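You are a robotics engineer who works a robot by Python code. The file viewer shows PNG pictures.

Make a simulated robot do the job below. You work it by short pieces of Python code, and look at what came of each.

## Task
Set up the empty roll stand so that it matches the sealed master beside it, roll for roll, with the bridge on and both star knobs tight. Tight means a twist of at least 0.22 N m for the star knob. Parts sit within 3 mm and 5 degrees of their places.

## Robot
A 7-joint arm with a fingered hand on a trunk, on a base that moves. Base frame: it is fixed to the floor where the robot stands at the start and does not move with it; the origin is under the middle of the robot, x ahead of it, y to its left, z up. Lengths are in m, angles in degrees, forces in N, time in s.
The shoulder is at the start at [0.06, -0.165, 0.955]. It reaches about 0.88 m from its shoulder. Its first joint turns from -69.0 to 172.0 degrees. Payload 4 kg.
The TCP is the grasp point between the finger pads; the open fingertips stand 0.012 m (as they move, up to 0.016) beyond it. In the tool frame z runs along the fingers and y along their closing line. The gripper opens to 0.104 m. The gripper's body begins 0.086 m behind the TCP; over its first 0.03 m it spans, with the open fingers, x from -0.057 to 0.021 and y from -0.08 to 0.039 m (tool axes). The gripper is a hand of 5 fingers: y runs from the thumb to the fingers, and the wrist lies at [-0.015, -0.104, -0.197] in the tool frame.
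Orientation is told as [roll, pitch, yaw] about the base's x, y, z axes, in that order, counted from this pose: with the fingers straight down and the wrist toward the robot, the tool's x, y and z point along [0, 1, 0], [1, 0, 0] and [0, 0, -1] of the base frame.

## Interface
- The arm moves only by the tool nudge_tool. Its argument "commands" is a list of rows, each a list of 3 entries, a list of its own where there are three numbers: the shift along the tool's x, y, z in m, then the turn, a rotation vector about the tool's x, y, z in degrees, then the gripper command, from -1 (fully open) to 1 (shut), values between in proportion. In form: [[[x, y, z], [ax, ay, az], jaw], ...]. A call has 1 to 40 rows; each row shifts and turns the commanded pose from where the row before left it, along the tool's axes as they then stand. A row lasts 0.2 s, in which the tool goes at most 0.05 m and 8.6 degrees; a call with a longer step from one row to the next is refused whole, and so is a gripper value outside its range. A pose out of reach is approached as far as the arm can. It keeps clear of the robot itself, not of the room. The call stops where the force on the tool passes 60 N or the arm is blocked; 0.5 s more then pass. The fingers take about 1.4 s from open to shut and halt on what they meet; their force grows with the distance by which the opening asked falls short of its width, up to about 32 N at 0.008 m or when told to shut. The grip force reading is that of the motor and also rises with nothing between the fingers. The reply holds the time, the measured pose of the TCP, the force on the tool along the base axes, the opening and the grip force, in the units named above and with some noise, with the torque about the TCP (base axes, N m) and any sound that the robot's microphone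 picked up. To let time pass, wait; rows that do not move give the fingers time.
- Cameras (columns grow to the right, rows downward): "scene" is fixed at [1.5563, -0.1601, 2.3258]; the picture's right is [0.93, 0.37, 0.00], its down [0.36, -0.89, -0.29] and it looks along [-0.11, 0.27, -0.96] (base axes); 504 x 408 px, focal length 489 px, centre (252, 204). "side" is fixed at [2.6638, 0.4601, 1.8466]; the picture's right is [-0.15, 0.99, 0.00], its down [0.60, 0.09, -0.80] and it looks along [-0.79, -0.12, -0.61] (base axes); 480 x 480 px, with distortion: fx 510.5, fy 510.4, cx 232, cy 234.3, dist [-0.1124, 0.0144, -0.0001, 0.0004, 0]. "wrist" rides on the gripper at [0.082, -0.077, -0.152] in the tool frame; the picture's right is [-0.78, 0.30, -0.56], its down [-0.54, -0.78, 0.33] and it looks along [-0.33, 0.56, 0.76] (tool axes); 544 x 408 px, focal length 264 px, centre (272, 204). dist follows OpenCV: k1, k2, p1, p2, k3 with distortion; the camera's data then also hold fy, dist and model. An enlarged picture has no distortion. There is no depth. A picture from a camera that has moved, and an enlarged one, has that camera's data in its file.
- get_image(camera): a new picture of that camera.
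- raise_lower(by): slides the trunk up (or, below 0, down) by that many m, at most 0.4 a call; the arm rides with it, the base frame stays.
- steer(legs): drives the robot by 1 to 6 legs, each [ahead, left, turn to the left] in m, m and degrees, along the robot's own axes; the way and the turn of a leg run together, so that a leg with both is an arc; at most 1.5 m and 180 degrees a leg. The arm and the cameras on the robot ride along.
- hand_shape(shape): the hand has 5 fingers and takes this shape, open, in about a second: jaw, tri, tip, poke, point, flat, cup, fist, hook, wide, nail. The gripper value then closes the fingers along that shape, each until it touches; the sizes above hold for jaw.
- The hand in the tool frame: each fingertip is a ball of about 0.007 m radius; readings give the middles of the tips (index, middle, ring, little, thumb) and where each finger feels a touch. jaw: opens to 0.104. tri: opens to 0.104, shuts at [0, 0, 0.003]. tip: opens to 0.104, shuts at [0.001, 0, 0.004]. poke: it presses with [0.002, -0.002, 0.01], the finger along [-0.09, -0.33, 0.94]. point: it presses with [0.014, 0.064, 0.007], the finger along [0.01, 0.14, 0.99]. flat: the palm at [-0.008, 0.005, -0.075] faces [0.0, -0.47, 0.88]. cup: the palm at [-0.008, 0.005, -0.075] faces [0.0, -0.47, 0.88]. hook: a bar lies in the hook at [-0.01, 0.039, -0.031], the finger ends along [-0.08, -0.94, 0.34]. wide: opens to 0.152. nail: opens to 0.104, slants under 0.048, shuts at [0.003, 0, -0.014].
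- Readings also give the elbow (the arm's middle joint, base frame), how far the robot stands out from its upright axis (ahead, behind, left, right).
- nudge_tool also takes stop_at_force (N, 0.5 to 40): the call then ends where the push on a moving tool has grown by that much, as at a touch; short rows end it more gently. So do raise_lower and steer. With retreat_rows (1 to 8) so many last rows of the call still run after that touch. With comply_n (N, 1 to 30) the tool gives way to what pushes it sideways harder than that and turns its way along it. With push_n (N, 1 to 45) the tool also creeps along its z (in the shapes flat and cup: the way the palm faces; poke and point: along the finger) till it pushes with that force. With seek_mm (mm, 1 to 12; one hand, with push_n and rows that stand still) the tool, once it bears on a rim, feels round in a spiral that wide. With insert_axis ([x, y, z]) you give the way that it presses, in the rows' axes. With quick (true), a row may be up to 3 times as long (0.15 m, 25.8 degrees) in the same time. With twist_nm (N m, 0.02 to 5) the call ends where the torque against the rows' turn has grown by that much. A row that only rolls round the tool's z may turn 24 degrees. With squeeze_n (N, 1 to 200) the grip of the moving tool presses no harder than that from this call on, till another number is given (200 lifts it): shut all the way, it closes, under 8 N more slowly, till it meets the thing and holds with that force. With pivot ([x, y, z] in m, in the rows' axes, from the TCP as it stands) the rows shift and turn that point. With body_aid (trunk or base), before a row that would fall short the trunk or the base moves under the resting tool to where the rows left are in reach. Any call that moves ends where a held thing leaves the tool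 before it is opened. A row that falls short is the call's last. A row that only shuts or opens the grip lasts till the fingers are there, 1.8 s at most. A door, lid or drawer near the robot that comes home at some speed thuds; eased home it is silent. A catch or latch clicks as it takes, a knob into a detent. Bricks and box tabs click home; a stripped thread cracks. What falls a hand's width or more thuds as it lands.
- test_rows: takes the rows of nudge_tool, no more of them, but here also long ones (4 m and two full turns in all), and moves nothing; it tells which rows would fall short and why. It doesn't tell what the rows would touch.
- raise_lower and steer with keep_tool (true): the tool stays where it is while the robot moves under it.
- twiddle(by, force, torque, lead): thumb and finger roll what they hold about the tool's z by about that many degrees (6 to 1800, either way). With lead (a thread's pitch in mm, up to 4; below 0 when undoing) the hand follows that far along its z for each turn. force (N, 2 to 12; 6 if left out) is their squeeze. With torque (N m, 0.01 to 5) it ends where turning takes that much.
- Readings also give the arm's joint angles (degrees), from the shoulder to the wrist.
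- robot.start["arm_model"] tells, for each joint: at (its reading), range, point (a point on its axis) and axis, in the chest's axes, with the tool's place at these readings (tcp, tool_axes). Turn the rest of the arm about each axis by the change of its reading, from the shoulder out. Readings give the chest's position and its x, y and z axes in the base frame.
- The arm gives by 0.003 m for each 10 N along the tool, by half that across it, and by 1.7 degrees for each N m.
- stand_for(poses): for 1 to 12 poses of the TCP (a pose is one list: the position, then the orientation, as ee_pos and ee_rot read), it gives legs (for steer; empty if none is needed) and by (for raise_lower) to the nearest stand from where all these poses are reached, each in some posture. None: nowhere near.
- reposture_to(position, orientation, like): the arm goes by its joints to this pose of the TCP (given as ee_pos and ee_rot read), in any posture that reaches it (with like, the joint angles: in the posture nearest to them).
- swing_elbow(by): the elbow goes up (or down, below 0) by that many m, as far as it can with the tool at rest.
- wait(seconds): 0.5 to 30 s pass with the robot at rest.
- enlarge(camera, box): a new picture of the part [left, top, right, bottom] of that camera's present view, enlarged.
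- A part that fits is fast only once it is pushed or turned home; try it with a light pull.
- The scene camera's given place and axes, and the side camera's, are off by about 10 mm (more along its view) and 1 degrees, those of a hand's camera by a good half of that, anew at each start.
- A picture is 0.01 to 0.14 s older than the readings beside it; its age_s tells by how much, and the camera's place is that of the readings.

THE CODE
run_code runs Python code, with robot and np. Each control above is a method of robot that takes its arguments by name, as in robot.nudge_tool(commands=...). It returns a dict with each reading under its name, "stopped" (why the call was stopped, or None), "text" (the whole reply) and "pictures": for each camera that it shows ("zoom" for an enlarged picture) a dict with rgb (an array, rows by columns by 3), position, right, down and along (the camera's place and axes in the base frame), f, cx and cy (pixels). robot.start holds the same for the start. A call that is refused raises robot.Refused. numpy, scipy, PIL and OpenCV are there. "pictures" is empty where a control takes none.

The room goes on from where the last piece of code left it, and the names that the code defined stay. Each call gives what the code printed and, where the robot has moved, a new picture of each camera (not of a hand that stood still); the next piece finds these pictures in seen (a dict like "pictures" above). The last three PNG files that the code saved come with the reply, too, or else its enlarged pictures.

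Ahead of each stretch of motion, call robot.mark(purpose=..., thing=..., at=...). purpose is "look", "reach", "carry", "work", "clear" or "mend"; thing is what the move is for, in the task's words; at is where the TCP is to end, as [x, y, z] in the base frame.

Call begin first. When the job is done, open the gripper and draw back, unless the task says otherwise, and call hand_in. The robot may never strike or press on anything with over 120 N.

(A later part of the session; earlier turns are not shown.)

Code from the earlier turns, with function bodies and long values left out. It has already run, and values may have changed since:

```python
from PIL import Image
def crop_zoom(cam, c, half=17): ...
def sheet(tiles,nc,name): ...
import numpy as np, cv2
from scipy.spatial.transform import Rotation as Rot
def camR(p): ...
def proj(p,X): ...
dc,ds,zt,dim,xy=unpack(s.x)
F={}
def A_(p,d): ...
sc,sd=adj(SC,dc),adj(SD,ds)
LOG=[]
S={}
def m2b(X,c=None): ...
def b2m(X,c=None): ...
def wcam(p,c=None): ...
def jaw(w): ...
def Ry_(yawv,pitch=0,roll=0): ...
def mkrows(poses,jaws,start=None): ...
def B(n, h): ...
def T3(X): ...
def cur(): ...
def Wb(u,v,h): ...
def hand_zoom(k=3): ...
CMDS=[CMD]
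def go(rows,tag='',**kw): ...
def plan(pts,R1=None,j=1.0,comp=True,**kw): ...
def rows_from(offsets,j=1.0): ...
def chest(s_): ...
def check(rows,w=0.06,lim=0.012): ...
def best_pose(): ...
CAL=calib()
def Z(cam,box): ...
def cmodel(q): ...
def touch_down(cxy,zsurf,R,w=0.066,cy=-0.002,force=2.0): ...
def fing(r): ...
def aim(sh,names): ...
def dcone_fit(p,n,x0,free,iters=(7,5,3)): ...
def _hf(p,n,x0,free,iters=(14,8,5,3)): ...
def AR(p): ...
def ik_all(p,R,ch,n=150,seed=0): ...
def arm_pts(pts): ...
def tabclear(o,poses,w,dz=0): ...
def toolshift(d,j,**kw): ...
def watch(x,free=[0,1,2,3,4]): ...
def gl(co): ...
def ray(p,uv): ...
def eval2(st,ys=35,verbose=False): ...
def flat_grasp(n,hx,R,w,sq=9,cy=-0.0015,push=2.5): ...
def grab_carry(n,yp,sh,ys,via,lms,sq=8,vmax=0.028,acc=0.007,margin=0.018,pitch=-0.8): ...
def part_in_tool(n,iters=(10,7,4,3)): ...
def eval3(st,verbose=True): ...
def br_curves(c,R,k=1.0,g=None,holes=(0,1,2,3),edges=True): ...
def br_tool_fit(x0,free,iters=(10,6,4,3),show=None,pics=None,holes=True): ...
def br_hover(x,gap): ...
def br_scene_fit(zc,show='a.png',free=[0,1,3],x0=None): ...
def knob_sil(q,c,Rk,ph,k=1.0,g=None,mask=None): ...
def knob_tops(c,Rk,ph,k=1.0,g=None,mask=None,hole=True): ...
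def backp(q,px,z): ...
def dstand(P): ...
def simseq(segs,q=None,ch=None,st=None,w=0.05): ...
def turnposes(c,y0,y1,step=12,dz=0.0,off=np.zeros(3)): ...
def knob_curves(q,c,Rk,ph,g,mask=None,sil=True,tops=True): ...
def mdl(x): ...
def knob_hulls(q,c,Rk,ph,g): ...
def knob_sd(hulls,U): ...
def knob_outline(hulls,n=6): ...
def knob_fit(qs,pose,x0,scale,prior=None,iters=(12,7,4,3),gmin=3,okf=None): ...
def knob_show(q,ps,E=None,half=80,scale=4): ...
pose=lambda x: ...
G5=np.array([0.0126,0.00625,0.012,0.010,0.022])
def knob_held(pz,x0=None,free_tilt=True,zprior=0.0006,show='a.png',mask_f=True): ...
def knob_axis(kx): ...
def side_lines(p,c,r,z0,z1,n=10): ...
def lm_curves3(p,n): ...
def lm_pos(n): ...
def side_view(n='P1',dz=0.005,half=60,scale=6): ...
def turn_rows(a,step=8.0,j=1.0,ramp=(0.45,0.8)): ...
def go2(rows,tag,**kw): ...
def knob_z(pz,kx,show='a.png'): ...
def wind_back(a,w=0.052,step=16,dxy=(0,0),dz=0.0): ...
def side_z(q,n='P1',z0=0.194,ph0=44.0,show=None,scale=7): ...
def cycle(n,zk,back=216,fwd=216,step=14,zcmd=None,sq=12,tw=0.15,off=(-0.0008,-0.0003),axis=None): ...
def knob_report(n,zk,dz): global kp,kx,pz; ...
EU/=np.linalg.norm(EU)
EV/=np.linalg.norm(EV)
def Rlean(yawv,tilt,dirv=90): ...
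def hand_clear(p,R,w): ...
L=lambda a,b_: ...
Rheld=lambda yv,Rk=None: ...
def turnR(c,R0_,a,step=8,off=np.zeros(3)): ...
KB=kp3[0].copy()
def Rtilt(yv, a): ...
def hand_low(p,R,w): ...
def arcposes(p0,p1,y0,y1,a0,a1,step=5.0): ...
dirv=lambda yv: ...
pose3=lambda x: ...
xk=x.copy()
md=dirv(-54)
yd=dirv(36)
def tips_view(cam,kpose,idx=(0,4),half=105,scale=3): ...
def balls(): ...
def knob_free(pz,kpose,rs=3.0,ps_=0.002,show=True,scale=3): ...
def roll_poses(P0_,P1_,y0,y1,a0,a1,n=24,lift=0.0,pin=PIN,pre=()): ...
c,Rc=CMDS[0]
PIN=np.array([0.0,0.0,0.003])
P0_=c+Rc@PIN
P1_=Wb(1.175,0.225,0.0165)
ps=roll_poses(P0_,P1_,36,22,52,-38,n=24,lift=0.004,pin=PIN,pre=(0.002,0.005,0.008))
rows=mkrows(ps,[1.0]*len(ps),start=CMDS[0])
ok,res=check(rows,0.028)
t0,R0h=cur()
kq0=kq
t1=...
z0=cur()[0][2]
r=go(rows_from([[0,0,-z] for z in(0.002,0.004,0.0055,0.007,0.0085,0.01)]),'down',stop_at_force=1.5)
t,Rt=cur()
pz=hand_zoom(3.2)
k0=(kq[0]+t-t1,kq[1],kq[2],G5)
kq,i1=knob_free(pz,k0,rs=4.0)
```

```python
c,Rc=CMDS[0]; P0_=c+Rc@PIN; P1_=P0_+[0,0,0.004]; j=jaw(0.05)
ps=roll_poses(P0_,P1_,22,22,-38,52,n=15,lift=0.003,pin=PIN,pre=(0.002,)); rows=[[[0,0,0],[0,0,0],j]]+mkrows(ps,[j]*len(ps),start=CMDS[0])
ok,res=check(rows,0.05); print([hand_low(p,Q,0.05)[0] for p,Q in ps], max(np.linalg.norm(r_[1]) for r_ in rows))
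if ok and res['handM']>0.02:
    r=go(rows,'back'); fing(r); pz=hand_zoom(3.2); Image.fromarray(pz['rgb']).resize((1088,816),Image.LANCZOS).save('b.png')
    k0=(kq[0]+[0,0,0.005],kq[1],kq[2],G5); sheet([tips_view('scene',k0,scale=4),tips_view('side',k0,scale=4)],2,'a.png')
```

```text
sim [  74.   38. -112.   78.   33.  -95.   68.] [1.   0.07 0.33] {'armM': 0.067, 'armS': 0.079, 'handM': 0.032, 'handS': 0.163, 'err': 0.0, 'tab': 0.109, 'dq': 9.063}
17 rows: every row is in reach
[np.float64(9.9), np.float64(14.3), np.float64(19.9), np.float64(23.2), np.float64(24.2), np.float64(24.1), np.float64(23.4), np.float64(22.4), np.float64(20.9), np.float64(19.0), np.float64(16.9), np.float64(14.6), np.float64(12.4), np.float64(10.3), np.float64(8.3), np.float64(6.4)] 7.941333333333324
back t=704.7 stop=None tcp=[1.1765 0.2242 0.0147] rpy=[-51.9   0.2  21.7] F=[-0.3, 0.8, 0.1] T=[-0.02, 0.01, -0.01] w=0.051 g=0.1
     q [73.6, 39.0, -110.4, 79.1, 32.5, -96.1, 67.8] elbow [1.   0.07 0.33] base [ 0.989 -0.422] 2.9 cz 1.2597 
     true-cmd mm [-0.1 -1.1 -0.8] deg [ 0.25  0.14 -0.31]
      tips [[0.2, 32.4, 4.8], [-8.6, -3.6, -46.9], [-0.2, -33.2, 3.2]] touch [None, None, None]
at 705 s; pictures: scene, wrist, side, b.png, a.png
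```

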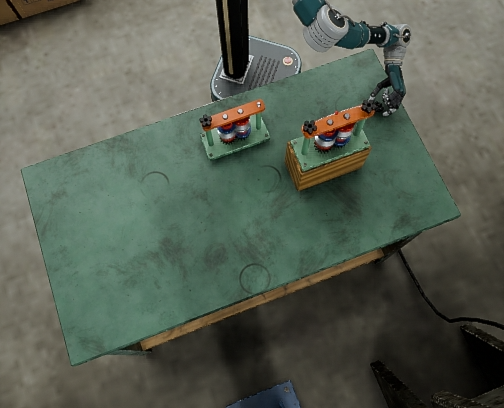

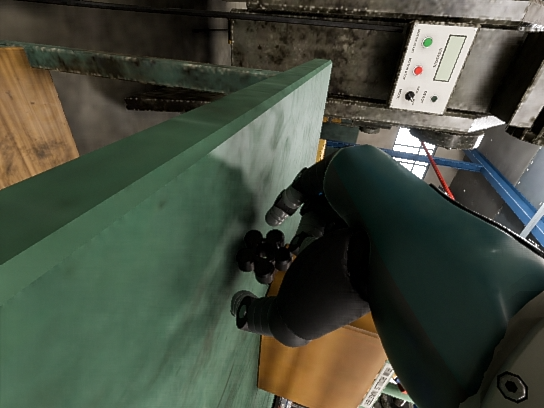

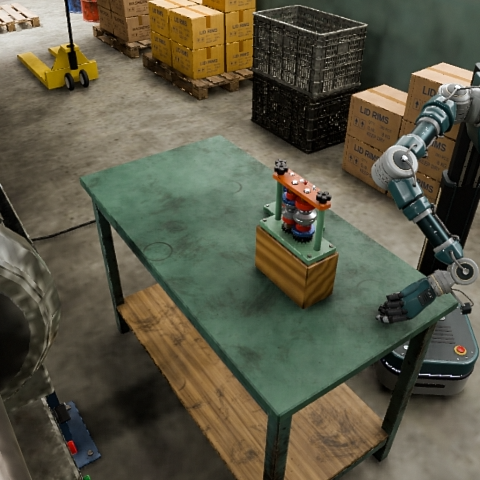

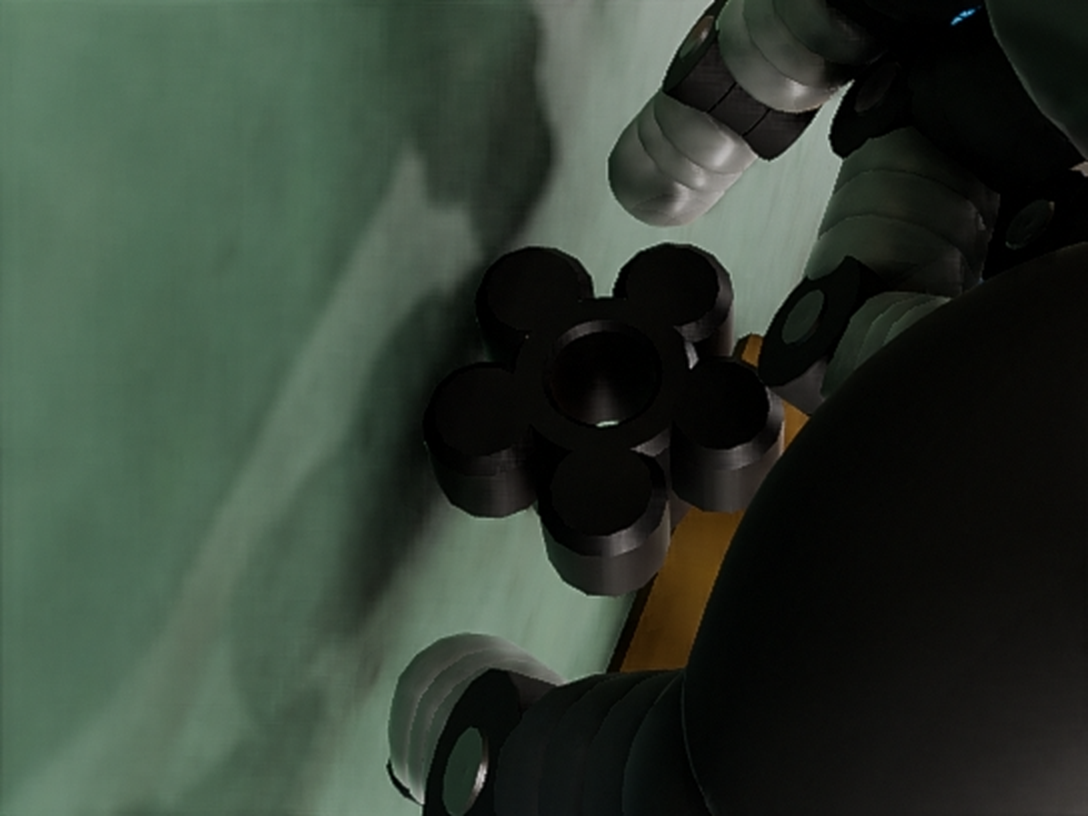

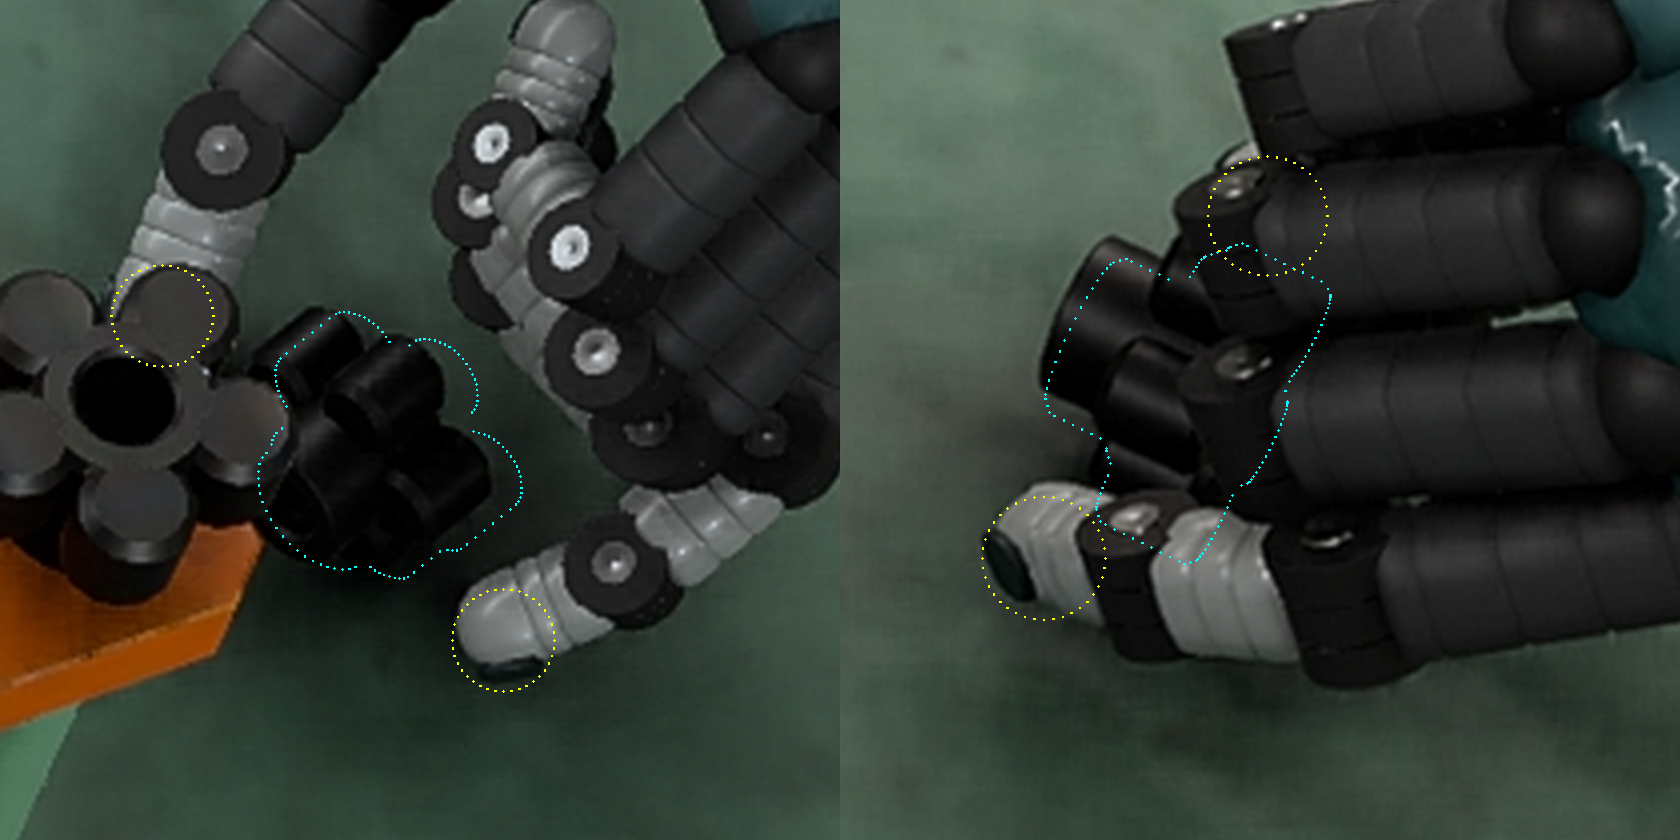

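```python
def cam_m2b(q):
    o=dict(q); o['position']=m2b(q['position']); Mx=camR(q)@Rot.from_rotvec([CAL[11],CAL[12],CAL[3]]).as_matrix().T; o['right'],o['down'],o['along']=Mx; return o
p2,_=crop_zoom('scene',proj(sc,b2m(kq[0]))[0]); qs_=cam_m2b(A_(p2,dc)); qw=wcam(pz); zt_b=KB[2]
def pose_side(x):
    yv=112+np.degrees(x[2]*50); a=dirv(yv); a[2]=0; k=1+x[3]*20; g=G5*k; upv=np.array([0,0,1.]); Rk=np.c_[upv,np.cross(a,upv),a]
    return (np.r_[kq[0][:2]+x[:2],zt_b+g[0]*np.cos(np.pi/5)+g[1]+x[4]],Rk,x[5]*50,g)
mk2=proj(qs_,m2b(F['mK2']))[0]
def okf(q,E):
    if q is qs_: return np.linalg.norm(E-mk2,axis=1)>50
    return E[:,0]<372
x0=np.r_[-0.0025*EU[:2]-0.0025*EV[:2],0,-0.001,0,0]
x,obs=knob_fit([qw,qs_],pose_side,x0,0.001,iters=(12,8,5,3),okf=okf,prior=lambda x:np.r_[x[4]/0.001,x[5]*50/0.02]); ks=pose_side(x)
print((x*1000).round(1),'axis yawv',112+np.degrees(x[2]*50),'scale',1+x[3]*20)
sheet([knob_show(qw,ks,obs[0],half=105),knob_show(qs_,ks,obs[1],half=60,scale=7)],2,'a.png')
t,Rt=cur()
for i in(0,4):
    d=ks[1].T@(t+Rt@np.array(S['fingertips'][i])-ks[0]); print('ball in knob (up, across, below top)',(d*[1,1,-1]*1000).round(1))
```

```text
knob fit med 0.48 n 215
[-3.  -0.4 -1.2 -0.5 -0.2 -0. ] axis yawv 108.61886982984508 scale 0.9898049375330379
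ball in knob (up, across, below top) [-4.9 32.7 10. ]
ball in knob (up, across, below top) [ -3.4 -32.8  12.5]
at 705 s; pictures: a.png
```

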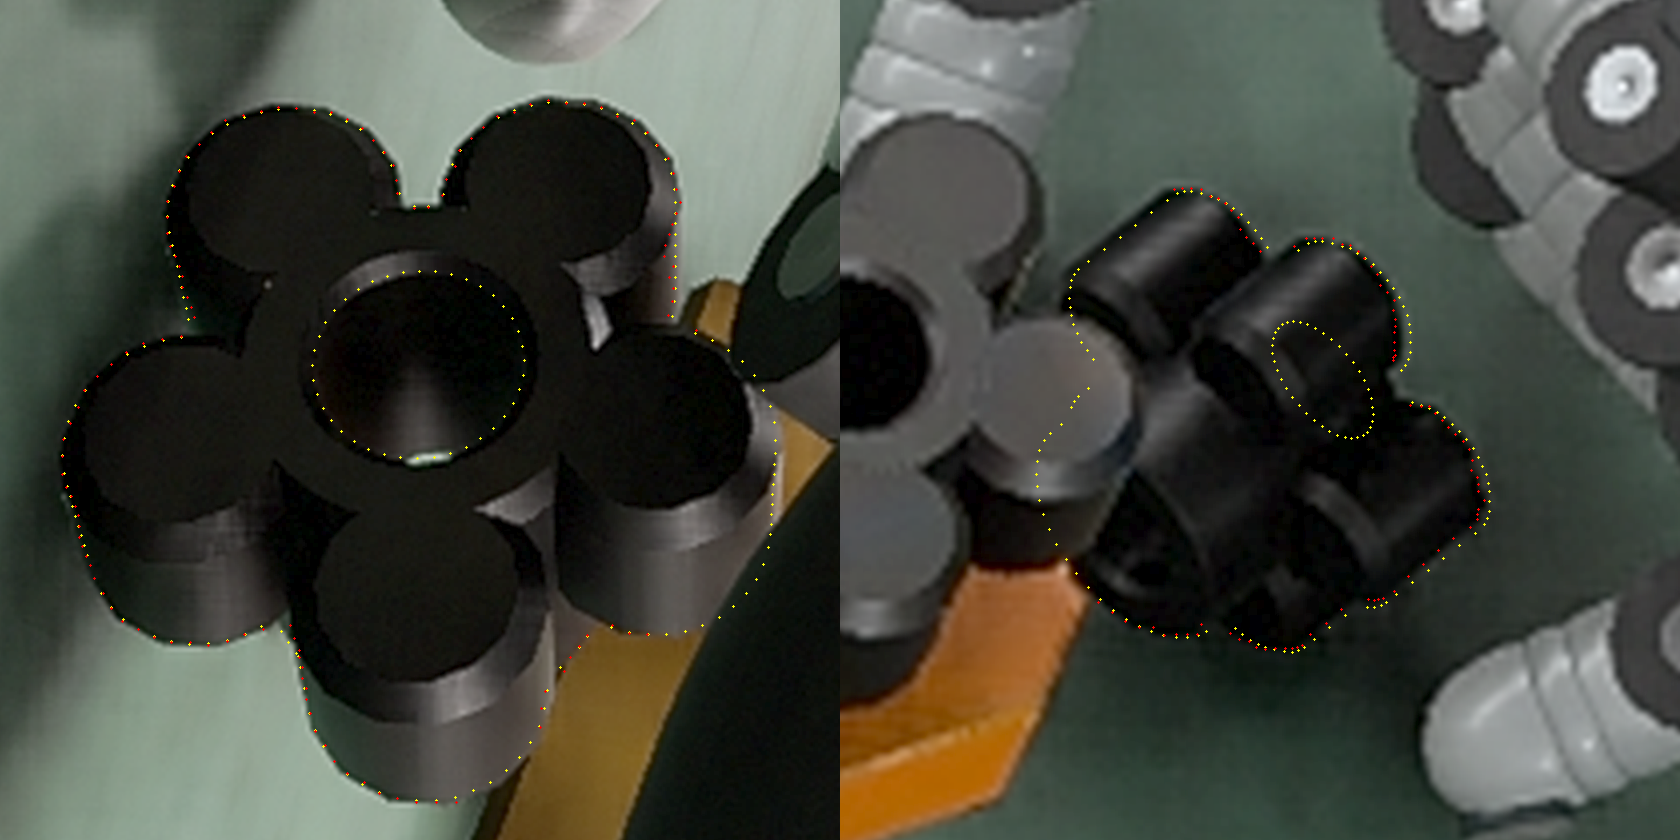

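```python
R=Rtilt(19,52); PP=ks[0]+ks[1]@np.array([-0.0058,0.0,-0.0062]); tgt=PP-R@np.array([0,-0.0008,0.0033]); print(((tgt-best_pose()[0])*1000).round(1))
rows=plan([tgt],R,j=lambda n:list(np.linspace(jaw(0.048),jaw(0.042),n)),vmax=0.004,acc=0.003)
r=go(rows,'align'); fing(r)
def balls2(k):
    t,Rt=cur()
    for i in(0,4):
        d=k[1].T@(t+Rt@np.array(S['fingertips'][i])-k[0]); print('ball in knob (up, across, below top)',(d*[1,1,-1]*1000).round(1))
balls2(ks)
t,Rt=cur(); e=PP-(t+Rt@np.array([0,-0.0008,0.0033])); print('left',(e*1000).round(1))
if np.linalg.norm(e)<0.0028:
    r=go([[[0,0,0],[0,0,0],1.0]]*4,'pinch',squeeze_n=9); fing(r); balls2(ks)
    pz=hand_zoom(3.2); kq,i1=knob_free(pz,ks,rs=2.0); sheet([i1,tips_view('scene',kq),tips_view('side',kq)],3,'a.png')
```

```text
[ 2.7  3.9 -2.2]
align t=705.6 stop=None tcp=[1.1816 0.2233 0.0149] rpy=[-52.2  -0.2  19.2] F=[-0.4, -0.6, 0.4] T=[0.02, 0.0, 0.0] w=0.043 g=0.0
     q [73.0, 36.9, -109.6, 75.9, 33.7, -97.4, 68.1] elbow [1.01 0.07 0.32] base [ 0.989 -0.422] 2.9 cz 1.2597 
     true-cmd mm [ 0.6 -0.4  0.9] deg [-0.05  0.13 -0.15]
      tips [[-0.1, 28.1, 4.3], [-8.6, -3.6, -46.9], [0.1, -28.4, 3.4]] touch [None, None, None]
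ball in knob (up, across, below top) [-3.9 29.1  6.1]
ball in knob (up, across, below top) [ -3.7 -27.4   5.9]
left [-0.4 -0.5 -2.3]
pinch t=707.6 stop=None tcp=[1.1817 0.2233 0.0148] rpy=[-52.2  -0.2  19.3] F=[0.1, -0.7, 0.1] T=[0.02, 0.01, 0.01] w=0.0252 g=4.0
     q [73.0, 37.0, -109.6, 76.0, 33.7, -97.3, 68.1] elbow [1.01 0.07 0.32] base [ 0.989 -0.422] 2.9 cz 1.2597 {'mean force': [-0.07, 0.05, -0.01], 'touch': [[-0.0013, 0.0144, 0.0023], None, None, None, [-0.0012, -0.0148, 0.003]]}
     true-cmd mm [ 0.7 -0.4  0.9] deg [-0.07  0.08 -0.02]
      tips [[-0.1, 18.4, 4.0], [-7.8, -4.4, -55.0], [0.8, -19.1, 3.4]] touch [[-1.3, 14.4, 2.3], None, [-1.2, -14.8, 3.0]]
ball in knob (up, across, below top) [-3.8 19.4  5.9]
ball in knob (up, across, below top) [ -4.3 -18.1   5.3]
knob fit med 0.73 n 98
   knob axis (u,v,z) [ 0.912 -0.348  0.217] top uvz [1.1804 0.2253 0.019 ] turn deg [ 2.5 12.5 -0.9]
   ball in knob: r 17.9 angle from lobe 38.2 below top 3.3
   ball in knob: r 21.6 angle from lobe 36.9 below top 1.2
at 708 s; pictures: scene, wrist, side, a.png
```

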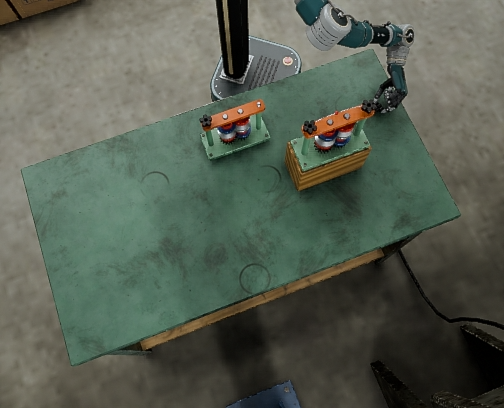

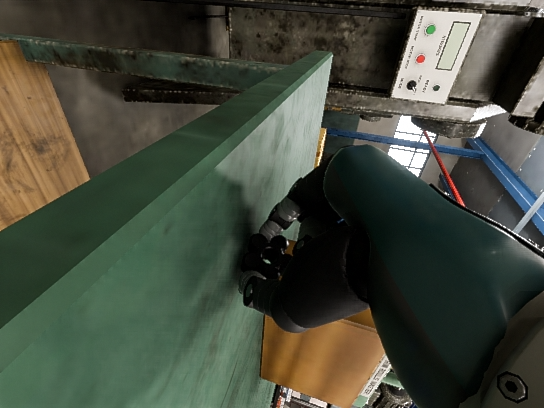

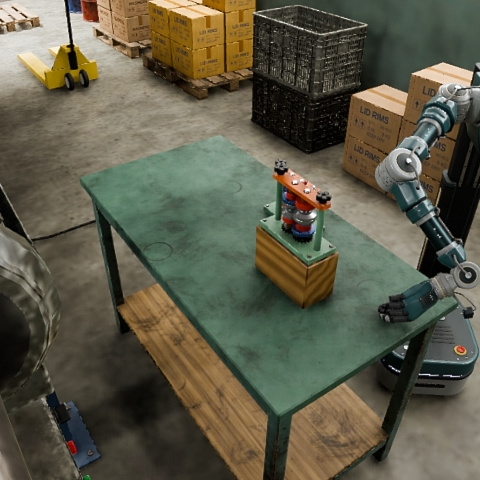

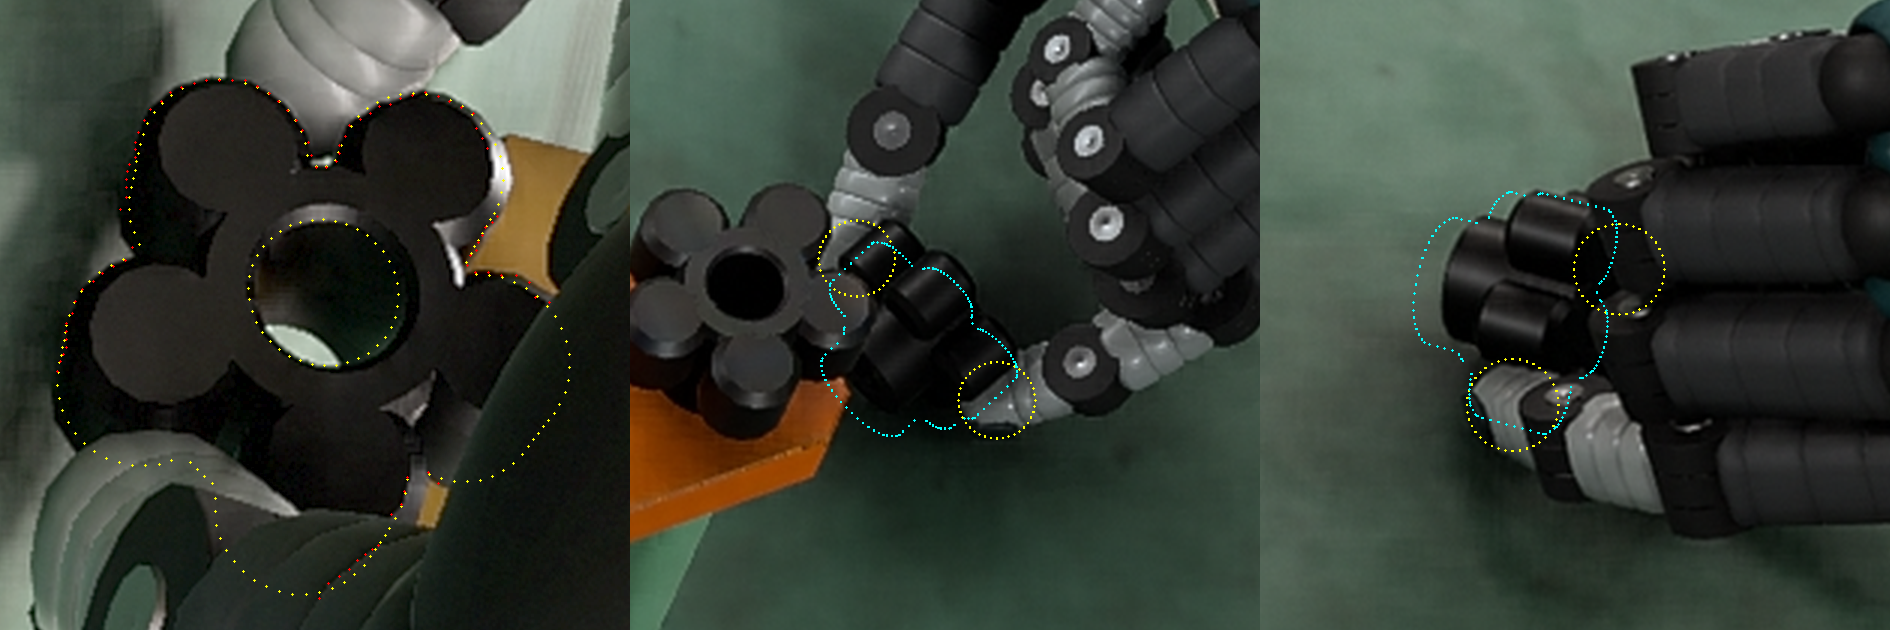

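```python
q=wcam(pz); P_,N_=knob_outline(knob_hulls(q,*kq)); cc=P_.mean(0); o_=np.array([int((cc[0]-105)*3),int((cc[1]-105)*3)])/3
man={'L':[(222,147),(427,165),(161,334)],'hole':(334,288),'thru':(300,350)}
p3,_=crop_zoom('side',proj(sd,b2m(kq[0]))[0]); q3=cam_m2b(A_(p3,ds)); p2,_=crop_zoom('scene',proj(sc,b2m(kq[0]))[0]); qs_=cam_m2b(A_(p2,dc))
c_,Rk,ph,g=kq; g=G5*0.99; mid=c_-Rk[:,2]*0.008
def posef(x):
    Rn=Rk@Rot.from_rotvec([x[3]*50,x[4]*50,0]).as_matrix(); return (mid+x[:3]+Rn[:,2]*0.008,Rn,ph+x[5]*50,g)
lob=lambda k:np.array([k[0]+k[1]@(k[3][0]*np.array([np.cos(k[2]+i*2*np.pi/5),np.sin(k[2]+i*2*np.pi/5),0])) for i in range(5)])
M_=o_+np.array(man['L'])/3; U=proj(q,lob(kq)); ix=[int(np.linalg.norm(U-m,axis=1).argmin()) for m in M_]
pri=lambda x:np.r_[((proj(q,lob(posef(x))[ix])-M_)*3).ravel(),(proj(q,posef(x)[0])[0]-o_-np.array(man['hole'])/3)*3]
t,Rt=cur(); T_=t+Rt@np.array(S['fingertips'][4]); cs=proj(q3,mid)[0]
def okf(qq,E):
    if qq is q3: return (E[:,0]<cs[0]+5)&(E[:,1]<cs[1]+12)
    return (np.linalg.norm(E-proj(q,T_)[0],axis=1)>60)&(E[:,0]<330)
x,obs=knob_fit([q,q3],posef,np.r_[0.004*Rk[:,2],0,0.001,0],0.001,prior=pri,okf=okf,iters=(8,5,3)); kq=posef(x)
print('axis',np.round(kq[1][:,2]@np.c_[EU,EV,[0,0,1]],3),'tip-over deg',np.degrees(np.arcsin(kq[1][2,2])).round(1)); balls2(kq)
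sheet([knob_show(q,kq,obs[0],half=105,scale=3),knob_show(q3,kq,obs[1],half=70,scale=4.5),knob_show(qs_,kq,half=70,scale=4.5)],3,'a.png')
```

```text
knob fit med 0.44 n 92
axis [ 0.927 -0.28   0.249] tip-over deg 14.4
ball in knob (up, across, below top) [-6.  18.5  6. ]
ball in knob (up, across, below top) [ -6.8 -19.    6.5]
at 708 s; pictures: a.png
```

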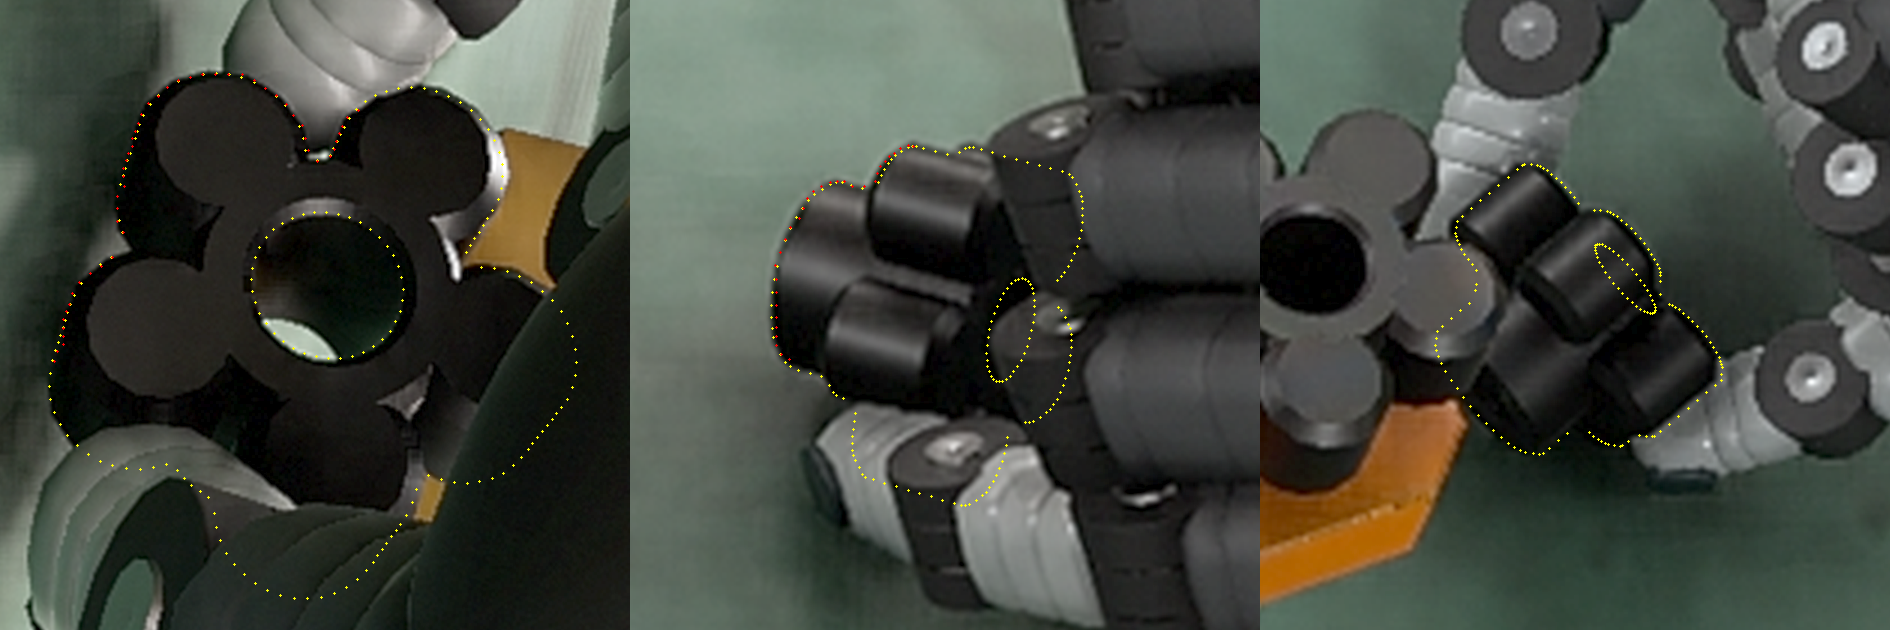

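```python
c,Rc=CMDS[0]; P0_=c+Rc@PIN; P1_=Wb(1.155,0.18,0.0215)
ps=roll_poses(P0_,P1_,19,19,52,-23.5,n=20,lift=0.003,pin=PIN,pre=(0.002,0.005)); rows=mkrows(ps,[1.0]*len(ps),start=CMDS[0])
ok,res=check(rows,0.028); t0,R0h=cur(); kq0=kq
if ok and res['handM']>0.02:
    r=go(rows,'roll'); fing(r); t1,R1h=cur(); dR=R1h@R0h.T
    pz=hand_zoom(3.2); k0=(t1+dR@(kq0[0]-t0),dR@kq0[1],kq0[2],kq0[3]); print('predicted axis',np.round(k0[1][:,2]@np.c_[EU,EV,[0,0,1]],3))
    kq,i1=knob_free(pz,k0,rs=4.0); sheet([i1,tips_view('scene',k0),tips_view('side',k0)],3,'a.png')
```

```text
sim [ 61.  81. -97. 107.  24. -31. 108.] [0.76 0.05 0.38] {'armM': 0.135, 'armS': 0.114, 'handM': 0.065, 'handS': 0.189, 'err': 0.0, 'tab': 0.108, 'dq': 5.124}
22 rows: every row is in reach
roll t=712.6 stop=None tcp=[1.1537 0.1813 0.0243] rpy=[23.4  0.3 19.1] F=[0.1, -0.2, -0.6] T=[0.02, -0.04, 0.0] w=0.0254 g=4.1
     q [58.7, 80.4, -93.4, 106.9, 24.9, -31.6, 106.8] elbow [0.76 0.05 0.38] base [ 0.989 -0.422] 2.9 cz 1.2613 {'touch': [[-0.0004, 0.0135, 0.0027], None, None, None, [-0.0008, -0.0149, 0.0017]]}
     true-cmd mm [-0.3 -1.2 -0.5] deg [-0.05  0.36  0.02]
      tips [[-0.1, 18.4, 4.0], [-7.8, -4.4, -55.0], [1.6, -20.1, 3.0]] touch [[-0.4, 13.5, 2.7], None, [-0.8, -14.9, 1.7]]
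predicted axis [0.014 0.041 0.999]
knob fit med 0.27 n 92
   knob axis (u,v,z) [0.005 0.053 0.999] top uvz [1.1491 0.1824 0.0285] turn deg [-0.5  0.7 -0.2]
   ball in knob: r 20.1 angle from lobe 34.7 below top 7.0
   ball in knob: r 20.6 angle from lobe 33.2 below top 7.2
at 713 s; pictures: scene, wrist, side, a.png
```

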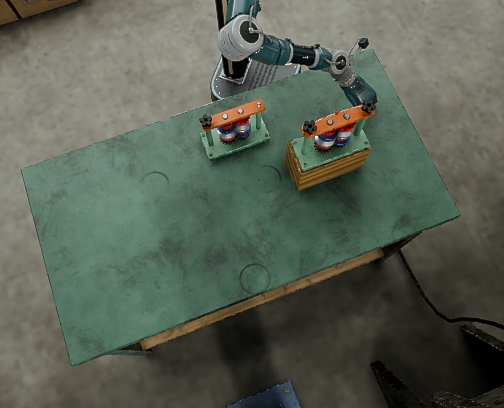

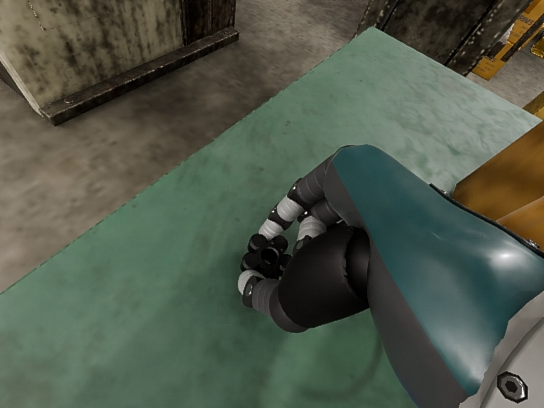

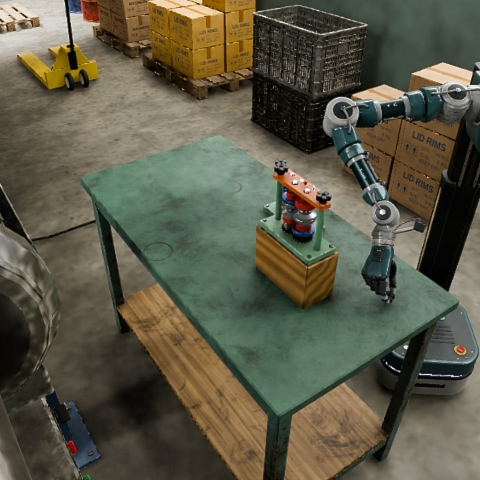

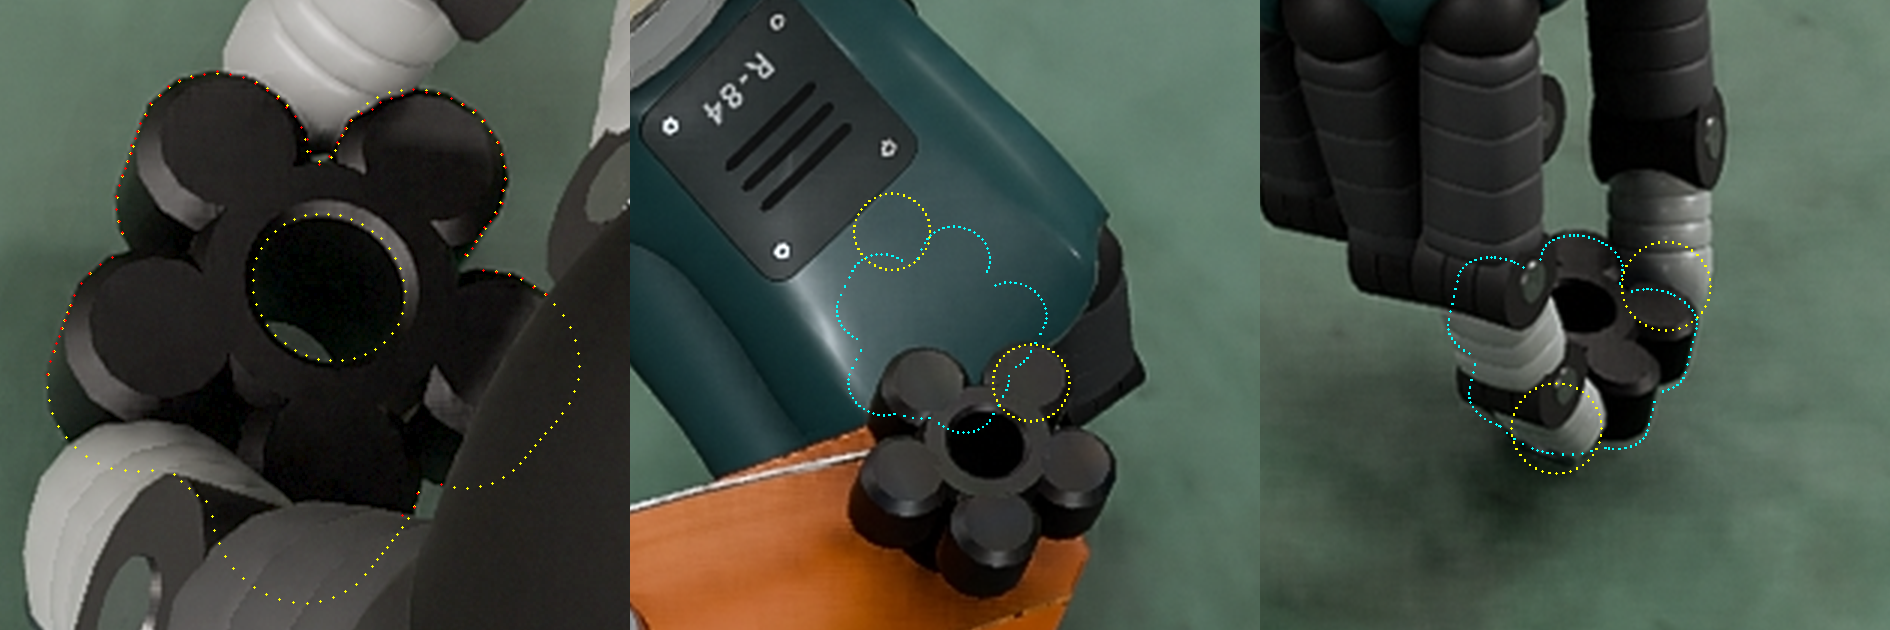

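```python
print({k:v for k,v in robot.start.items() if k not in('pictures','text','arm_model','fingertips')})
print(robot.start['text'][:1500])
cz=[l['chest position'][2] for l in LOG if 'chest position' in l]; print(min(cz),max(cz))
print([ (l['clock'],l['stopped']) for l in LOG if l.get('stopped') and ('trunk' in l['stopped'] or 'end' in l['stopped'])])
```

```text
{'stopped': None, 'clock': 0.0, 'ee_pos': [0.4413, -0.247, 1.1007], 'ee_rot': [0.1, 0.1, 0.0], 'wrist_force': [-0.1, -0.1, 0.2], 'wrist_torque': [0.01, 0.02, 0.02], 'gripper_width': 0.1038, 'grasp_force': 0.0, 'shape': 'jaw', 'joint angles': [0.5, 132.4, 34.2, 101.0, 121.2, -75.0, 32.1], 'elbow': [0.0752, -0.4049, 1.1934], 'trunk travel left (down, up)': [-0.45, 0.46], 'robot x, y, heading': [0.001, 0.0009, 0.0], 'stands out': [0.519, 0.24, 0.24, 0.493], 'chest position': [0.0018, -0.003, 0.9555], 'chest axes': [[1.0, 0.0, -0.0012], [0.0, 1.0, 0.003], [0.0012, -0.003, 1.0]]}
clock: 0.0
ee_pos: [0.4413, -0.247, 1.1007]
ee_rot: [0.1, 0.1, 0.0]
wrist_force: [-0.1, -0.1, 0.2]
wrist_torque: [0.01, 0.02, 0.02]
gripper_width: 0.1038
grasp_force: 0.0
shape: jaw
fingertips: [[0.0052, 0.058, 0.0028], [-0.0111, 0.0588, 0.0033], [-0.0283, 0.0591, 0.0005], [-0.0434, 0.0578, -0.0182], [-0.0003, -0.0595, 0.0018]]
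joint angles: [0.5, 132.4, 34.2, 101.0, 121.2, -75.0, 32.1]
elbow: [0.0752, -0.4049, 1.1934]
trunk travel left (down, up): [-0.45, 0.46]
robot x, y, heading: [0.001, 0.0009, 0.0]
stands out: [0.519, 0.24, 0.24, 0.493]
chest position: [0.0018, -0.003, 0.9555]
chest axes: [[1.0, 0.0, -0.0012], [0.0, 1.0, 0.003], [0.0012, -0.003, 1.0]]
0.9555 1.2743
[]
at 713 s; pictures: none, as the robot has not moved
```

```python
ch0=chest(S); b0=T3([*S['robot x, y, heading'][:2],0])[0,:2]; print(S['trunk travel left (down, up)'])
for (ku,kv) in[(1.149,0.182),(1.10,0.15)]:
    print('knob at',ku,kv)
    q1,st=simseq([('regrip',[Wb(ku,kv,0.04)],Ry_(68),dict(wmax=6)),('down',[Wb(ku,kv,0.017)],Ry_(68),{}),('lift',[Wb(ku,kv,0.065)],Ry_(68),{})],w=0.05)
    d=B('P2',0.212)-st[0]; ch=(ch0[0]+d,ch0[1]); print('base',T3(ch[0])[0].round(3))
    simseq([('down',[B('P2',0.19)],Ry_(68),{}),('t1',lambda st:turnposes(B('P2',0.19),68,-42),None,0),('back',lambda st:turnposes(B('P2',0.186),-42,174),None,0),('t',lambda st:turnposes(B('P2',0.186),174,66),None,0),('t',lambda st:turnposes(B('P2',0.186),66,-42),None,0)],q=q1,ch=ch,st=(st[0]+d,st[1]),w=0.05)
```

```text
[-0.755, 0.155]
knob at 1.149 0.182
   regrip 10 [  76.   79. -105.  100.   73.  -26.   13.] [0.77 0.06 0.39] {'armM': 0.103, 'armS': 0.115, 'handM': 0.065, 'handS': 0.188, 'err': 0.0, 'tab': 0.164, 'dq': 10.245}
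   down 3 [  74.   77. -106.   98.   71.  -23.   14.] [0.78 0.06 0.38] {'armM': 0.094, 'armS': 0.127, 'handM': 0.081, 'handS': 0.204, 'err': 0.0, 'tab': 0.175, 'dq': 1.578}
   lift 4 [  79.   81. -103.  103.   75.  -30.   11.] [0.77 0.05 0.4 ] {'armM': 0.097, 'armS': 0.13, 'handM': 0.081, 'handS': 0.206, 'err': 0.0, 'tab': 0.184, 'dq': 2.677}
base [ 0.613 -0.449  0.565]
   down 3 [  77.   79. -105.  101.   73.  -27.   12.] [0.4  0.02 0.54] {'armM': 0.203, 'armS': 0.178, 'handM': 0.102, 'handS': 0.014, 'err': 0.0, 'tab': 0.35, 'dq': 1.554}
   t1 10 [  69.   57.  -91.   96.   50. -100.  136.] [0.53 0.05 0.49] {'armM': 0.212, 'armS': 0.181, 'handM': 0.094, 'handS': 0.014, 'err': 0.0, 'tab': 0.35, 'dq': 26.503}
   back 18 [  75.   53.  -98.   55.  125.  -90. -127.] [0.55 0.06 0.5 ] {'armM': 0.04, 'armS': 0.173, 'handM': 0.032, 'handS': 0.009, 'err': 0.0, 'tab': 0.346, 'dq': 33.151}
   t 9 [  81.   79. -110.  101.   69.  -26.   19.] [0.4  0.03 0.54] {'armM': 0.054, 'armS': 0.173, 'handM': 0.047, 'handS': 0.009, 'err': 0.0, 'tab': 0.346, 'dq': 33.807}
   t 9 [ 72.  56. -96.  96.  52. -98. 137.] [0.53 0.05 0.5 ] {'armM': 0.211, 'armS': 0.178, 'handM': 0.093, 'handS': 0.009, 'err': 0.0, 'tab': 0.346, 'dq': 27.805}
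knob at 1.1 0.15
   regrip 10 [  70.   88. -101.  109.   68.  -25.   15.] [0.73 0.03 0.4 ] {'armM': 0.128, 'armS': 0.114, 'handM': 0.065, 'handS': 0.163, 'err': 0.0, 'tab': 0.163, 'dq': 10.887}
   down 3 [  68.   86. -103.  107.   64.  -21.   18.] [0.74 0.04 0.4 ] {'armM': 0.125, 'armS': 0.112, 'handM': 0.09, 'handS': 0.157, 'err': 0.0, 'tab': 0.175, 'dq': 1.814}
   lift 4 [ 72.  90. -99. 111.  71. -28.  12.] [0.72 0.03 0.41] {'armM': 0.127, 'armS': 0.116, 'handM': 0.09, 'handS': 0.159, 'err': 0.0, 'tab': 0.184, 'dq': 2.935}
base [ 0.662 -0.417  0.565]
   down 3 [  70.   88. -101.  110.   68.  -25.   15.] [0.4  0.03 0.55] {'armM': 0.203, 'armS': 0.178, 'handM': 0.102, 'handS': 0.014, 'err': 0.0, 'tab': 0.35, 'dq': 1.571}
   t1 10 [  67.   64.  -92.  108.   49. -101.  141.] [0.53 0.08 0.5 ] {'armM': 0.211, 'armS': 0.181, 'handM': 0.094, 'handS': 0.014, 'err': 0.0, 'tab': 0.35, 'dq': 27.454}
   back 18 [  74.   64.  -97.   72.  123.  -86. -123.] [0.54 0.08 0.52] {'armM': 0.04, 'armS': 0.173, 'handM': 0.032, 'handS': 0.009, 'err': 0.0, 'tab': 0.346, 'dq': 34.458}
   t 9 [  72.   88. -104.  110.   63.  -25.   21.] [0.41 0.03 0.55] {'armM': 0.054, 'armS': 0.173, 'handM': 0.047, 'handS': 0.009, 'err': 0.0, 'tab': 0.346, 'dq': 34.514}
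   t 9 [  68.   64.  -94.  108.   50. -100.  141.] [0.53 0.08 0.5 ] {'armM': 0.21, 'armS': 0.178, 'handM': 0.093, 'handS': 0.009, 'err': 0.0, 'tab': 0.346, 'dq': 28.389}
at 713 s; pictures: none, as the robot has not moved
```

```python
z0=cur()[0][2]
r=go(rows_from([[0,0,-z] for z in(0.002,0.004,0.0055,0.007,0.0085,0.01)]),'down',stop_at_force=1.2); fing(r); print('down',(z0-cur()[0][2])*1000)
t,Rt=cur(); kc=kq[0]+t-t1; print('knob top',T3(kc))
lobv=(np.degrees(np.arctan2(*(kq[1]@[np.cos(kq[2]),np.sin(kq[2]),0])[1::-1]))+47.8)%72; print('lobe yawv',lobv)
pz=hand_zoom(3.2); kq2,i1=knob_free(pz,(kc,kq[1],kq[2],kq[3]),rs=4.0); sheet([i1,tips_view('side',kq2)],2,'a.png')
```

```text
down t=713.9 stop=stopped in row 4: the force on the tool changed by as much as was asked; the commanded pose now lies on the row's line, as far along as the tool got tcp=[1.1541 0.1797 0.0189] rpy=[23.3  0.3 19.1] F=[-0.5, -0.6, 1.7] T=[-0.01, 0.0, 0.02] w=0.0254 g=4.3
     q [58.0, 79.8, -93.3, 106.3, 24.0, -31.3, 107.6] elbow [0.77 0.05 0.37] base [ 0.989 -0.422] 2.9 cz 1.2613 {'touch': [[0.0002, 0.0135, 0.0032], None, None, None, [-0.0004, -0.0154, 0.0024]], 'stopped in row 4': "the force on the tool changed by as much as was asked; the commanded pose now lies on the row's line, as far along as the tool got"}
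cmd-true mm [ 0.4 -1.1  1.1] deg [-0.18 -0.35 -0.1 ] rms 0.81 8
     true-cmd mm [-0.3  0.3 -1.3] deg [0.16 0.31 0.06]
      tips [[-0.1, 18.4, 4.0], [-7.8, -4.4, -55.0], [1.6, -20.1, 3.0]] touch [[0.2, 13.5, 3.2], None, [-0.4, -15.4, 2.4]]
down 5.411516900328817
knob top [[1.1495 0.1808 0.023 ]]
lobe yawv 1.6712397393794305
knob fit med 0.25 n 92
   knob axis (u,v,z) [0.    0.032 0.999] top uvz [1.1496 0.1805 0.0232] turn deg [ 1.2 -0.1 -0.2]
   ball in knob: r 20.1 angle from lobe 34.5 below top 7.5
   ball in knob: r 20.5 angle from lobe 33.5 below top 6.9
at 714 s; pictures: scene, wrist, side, a.png
```

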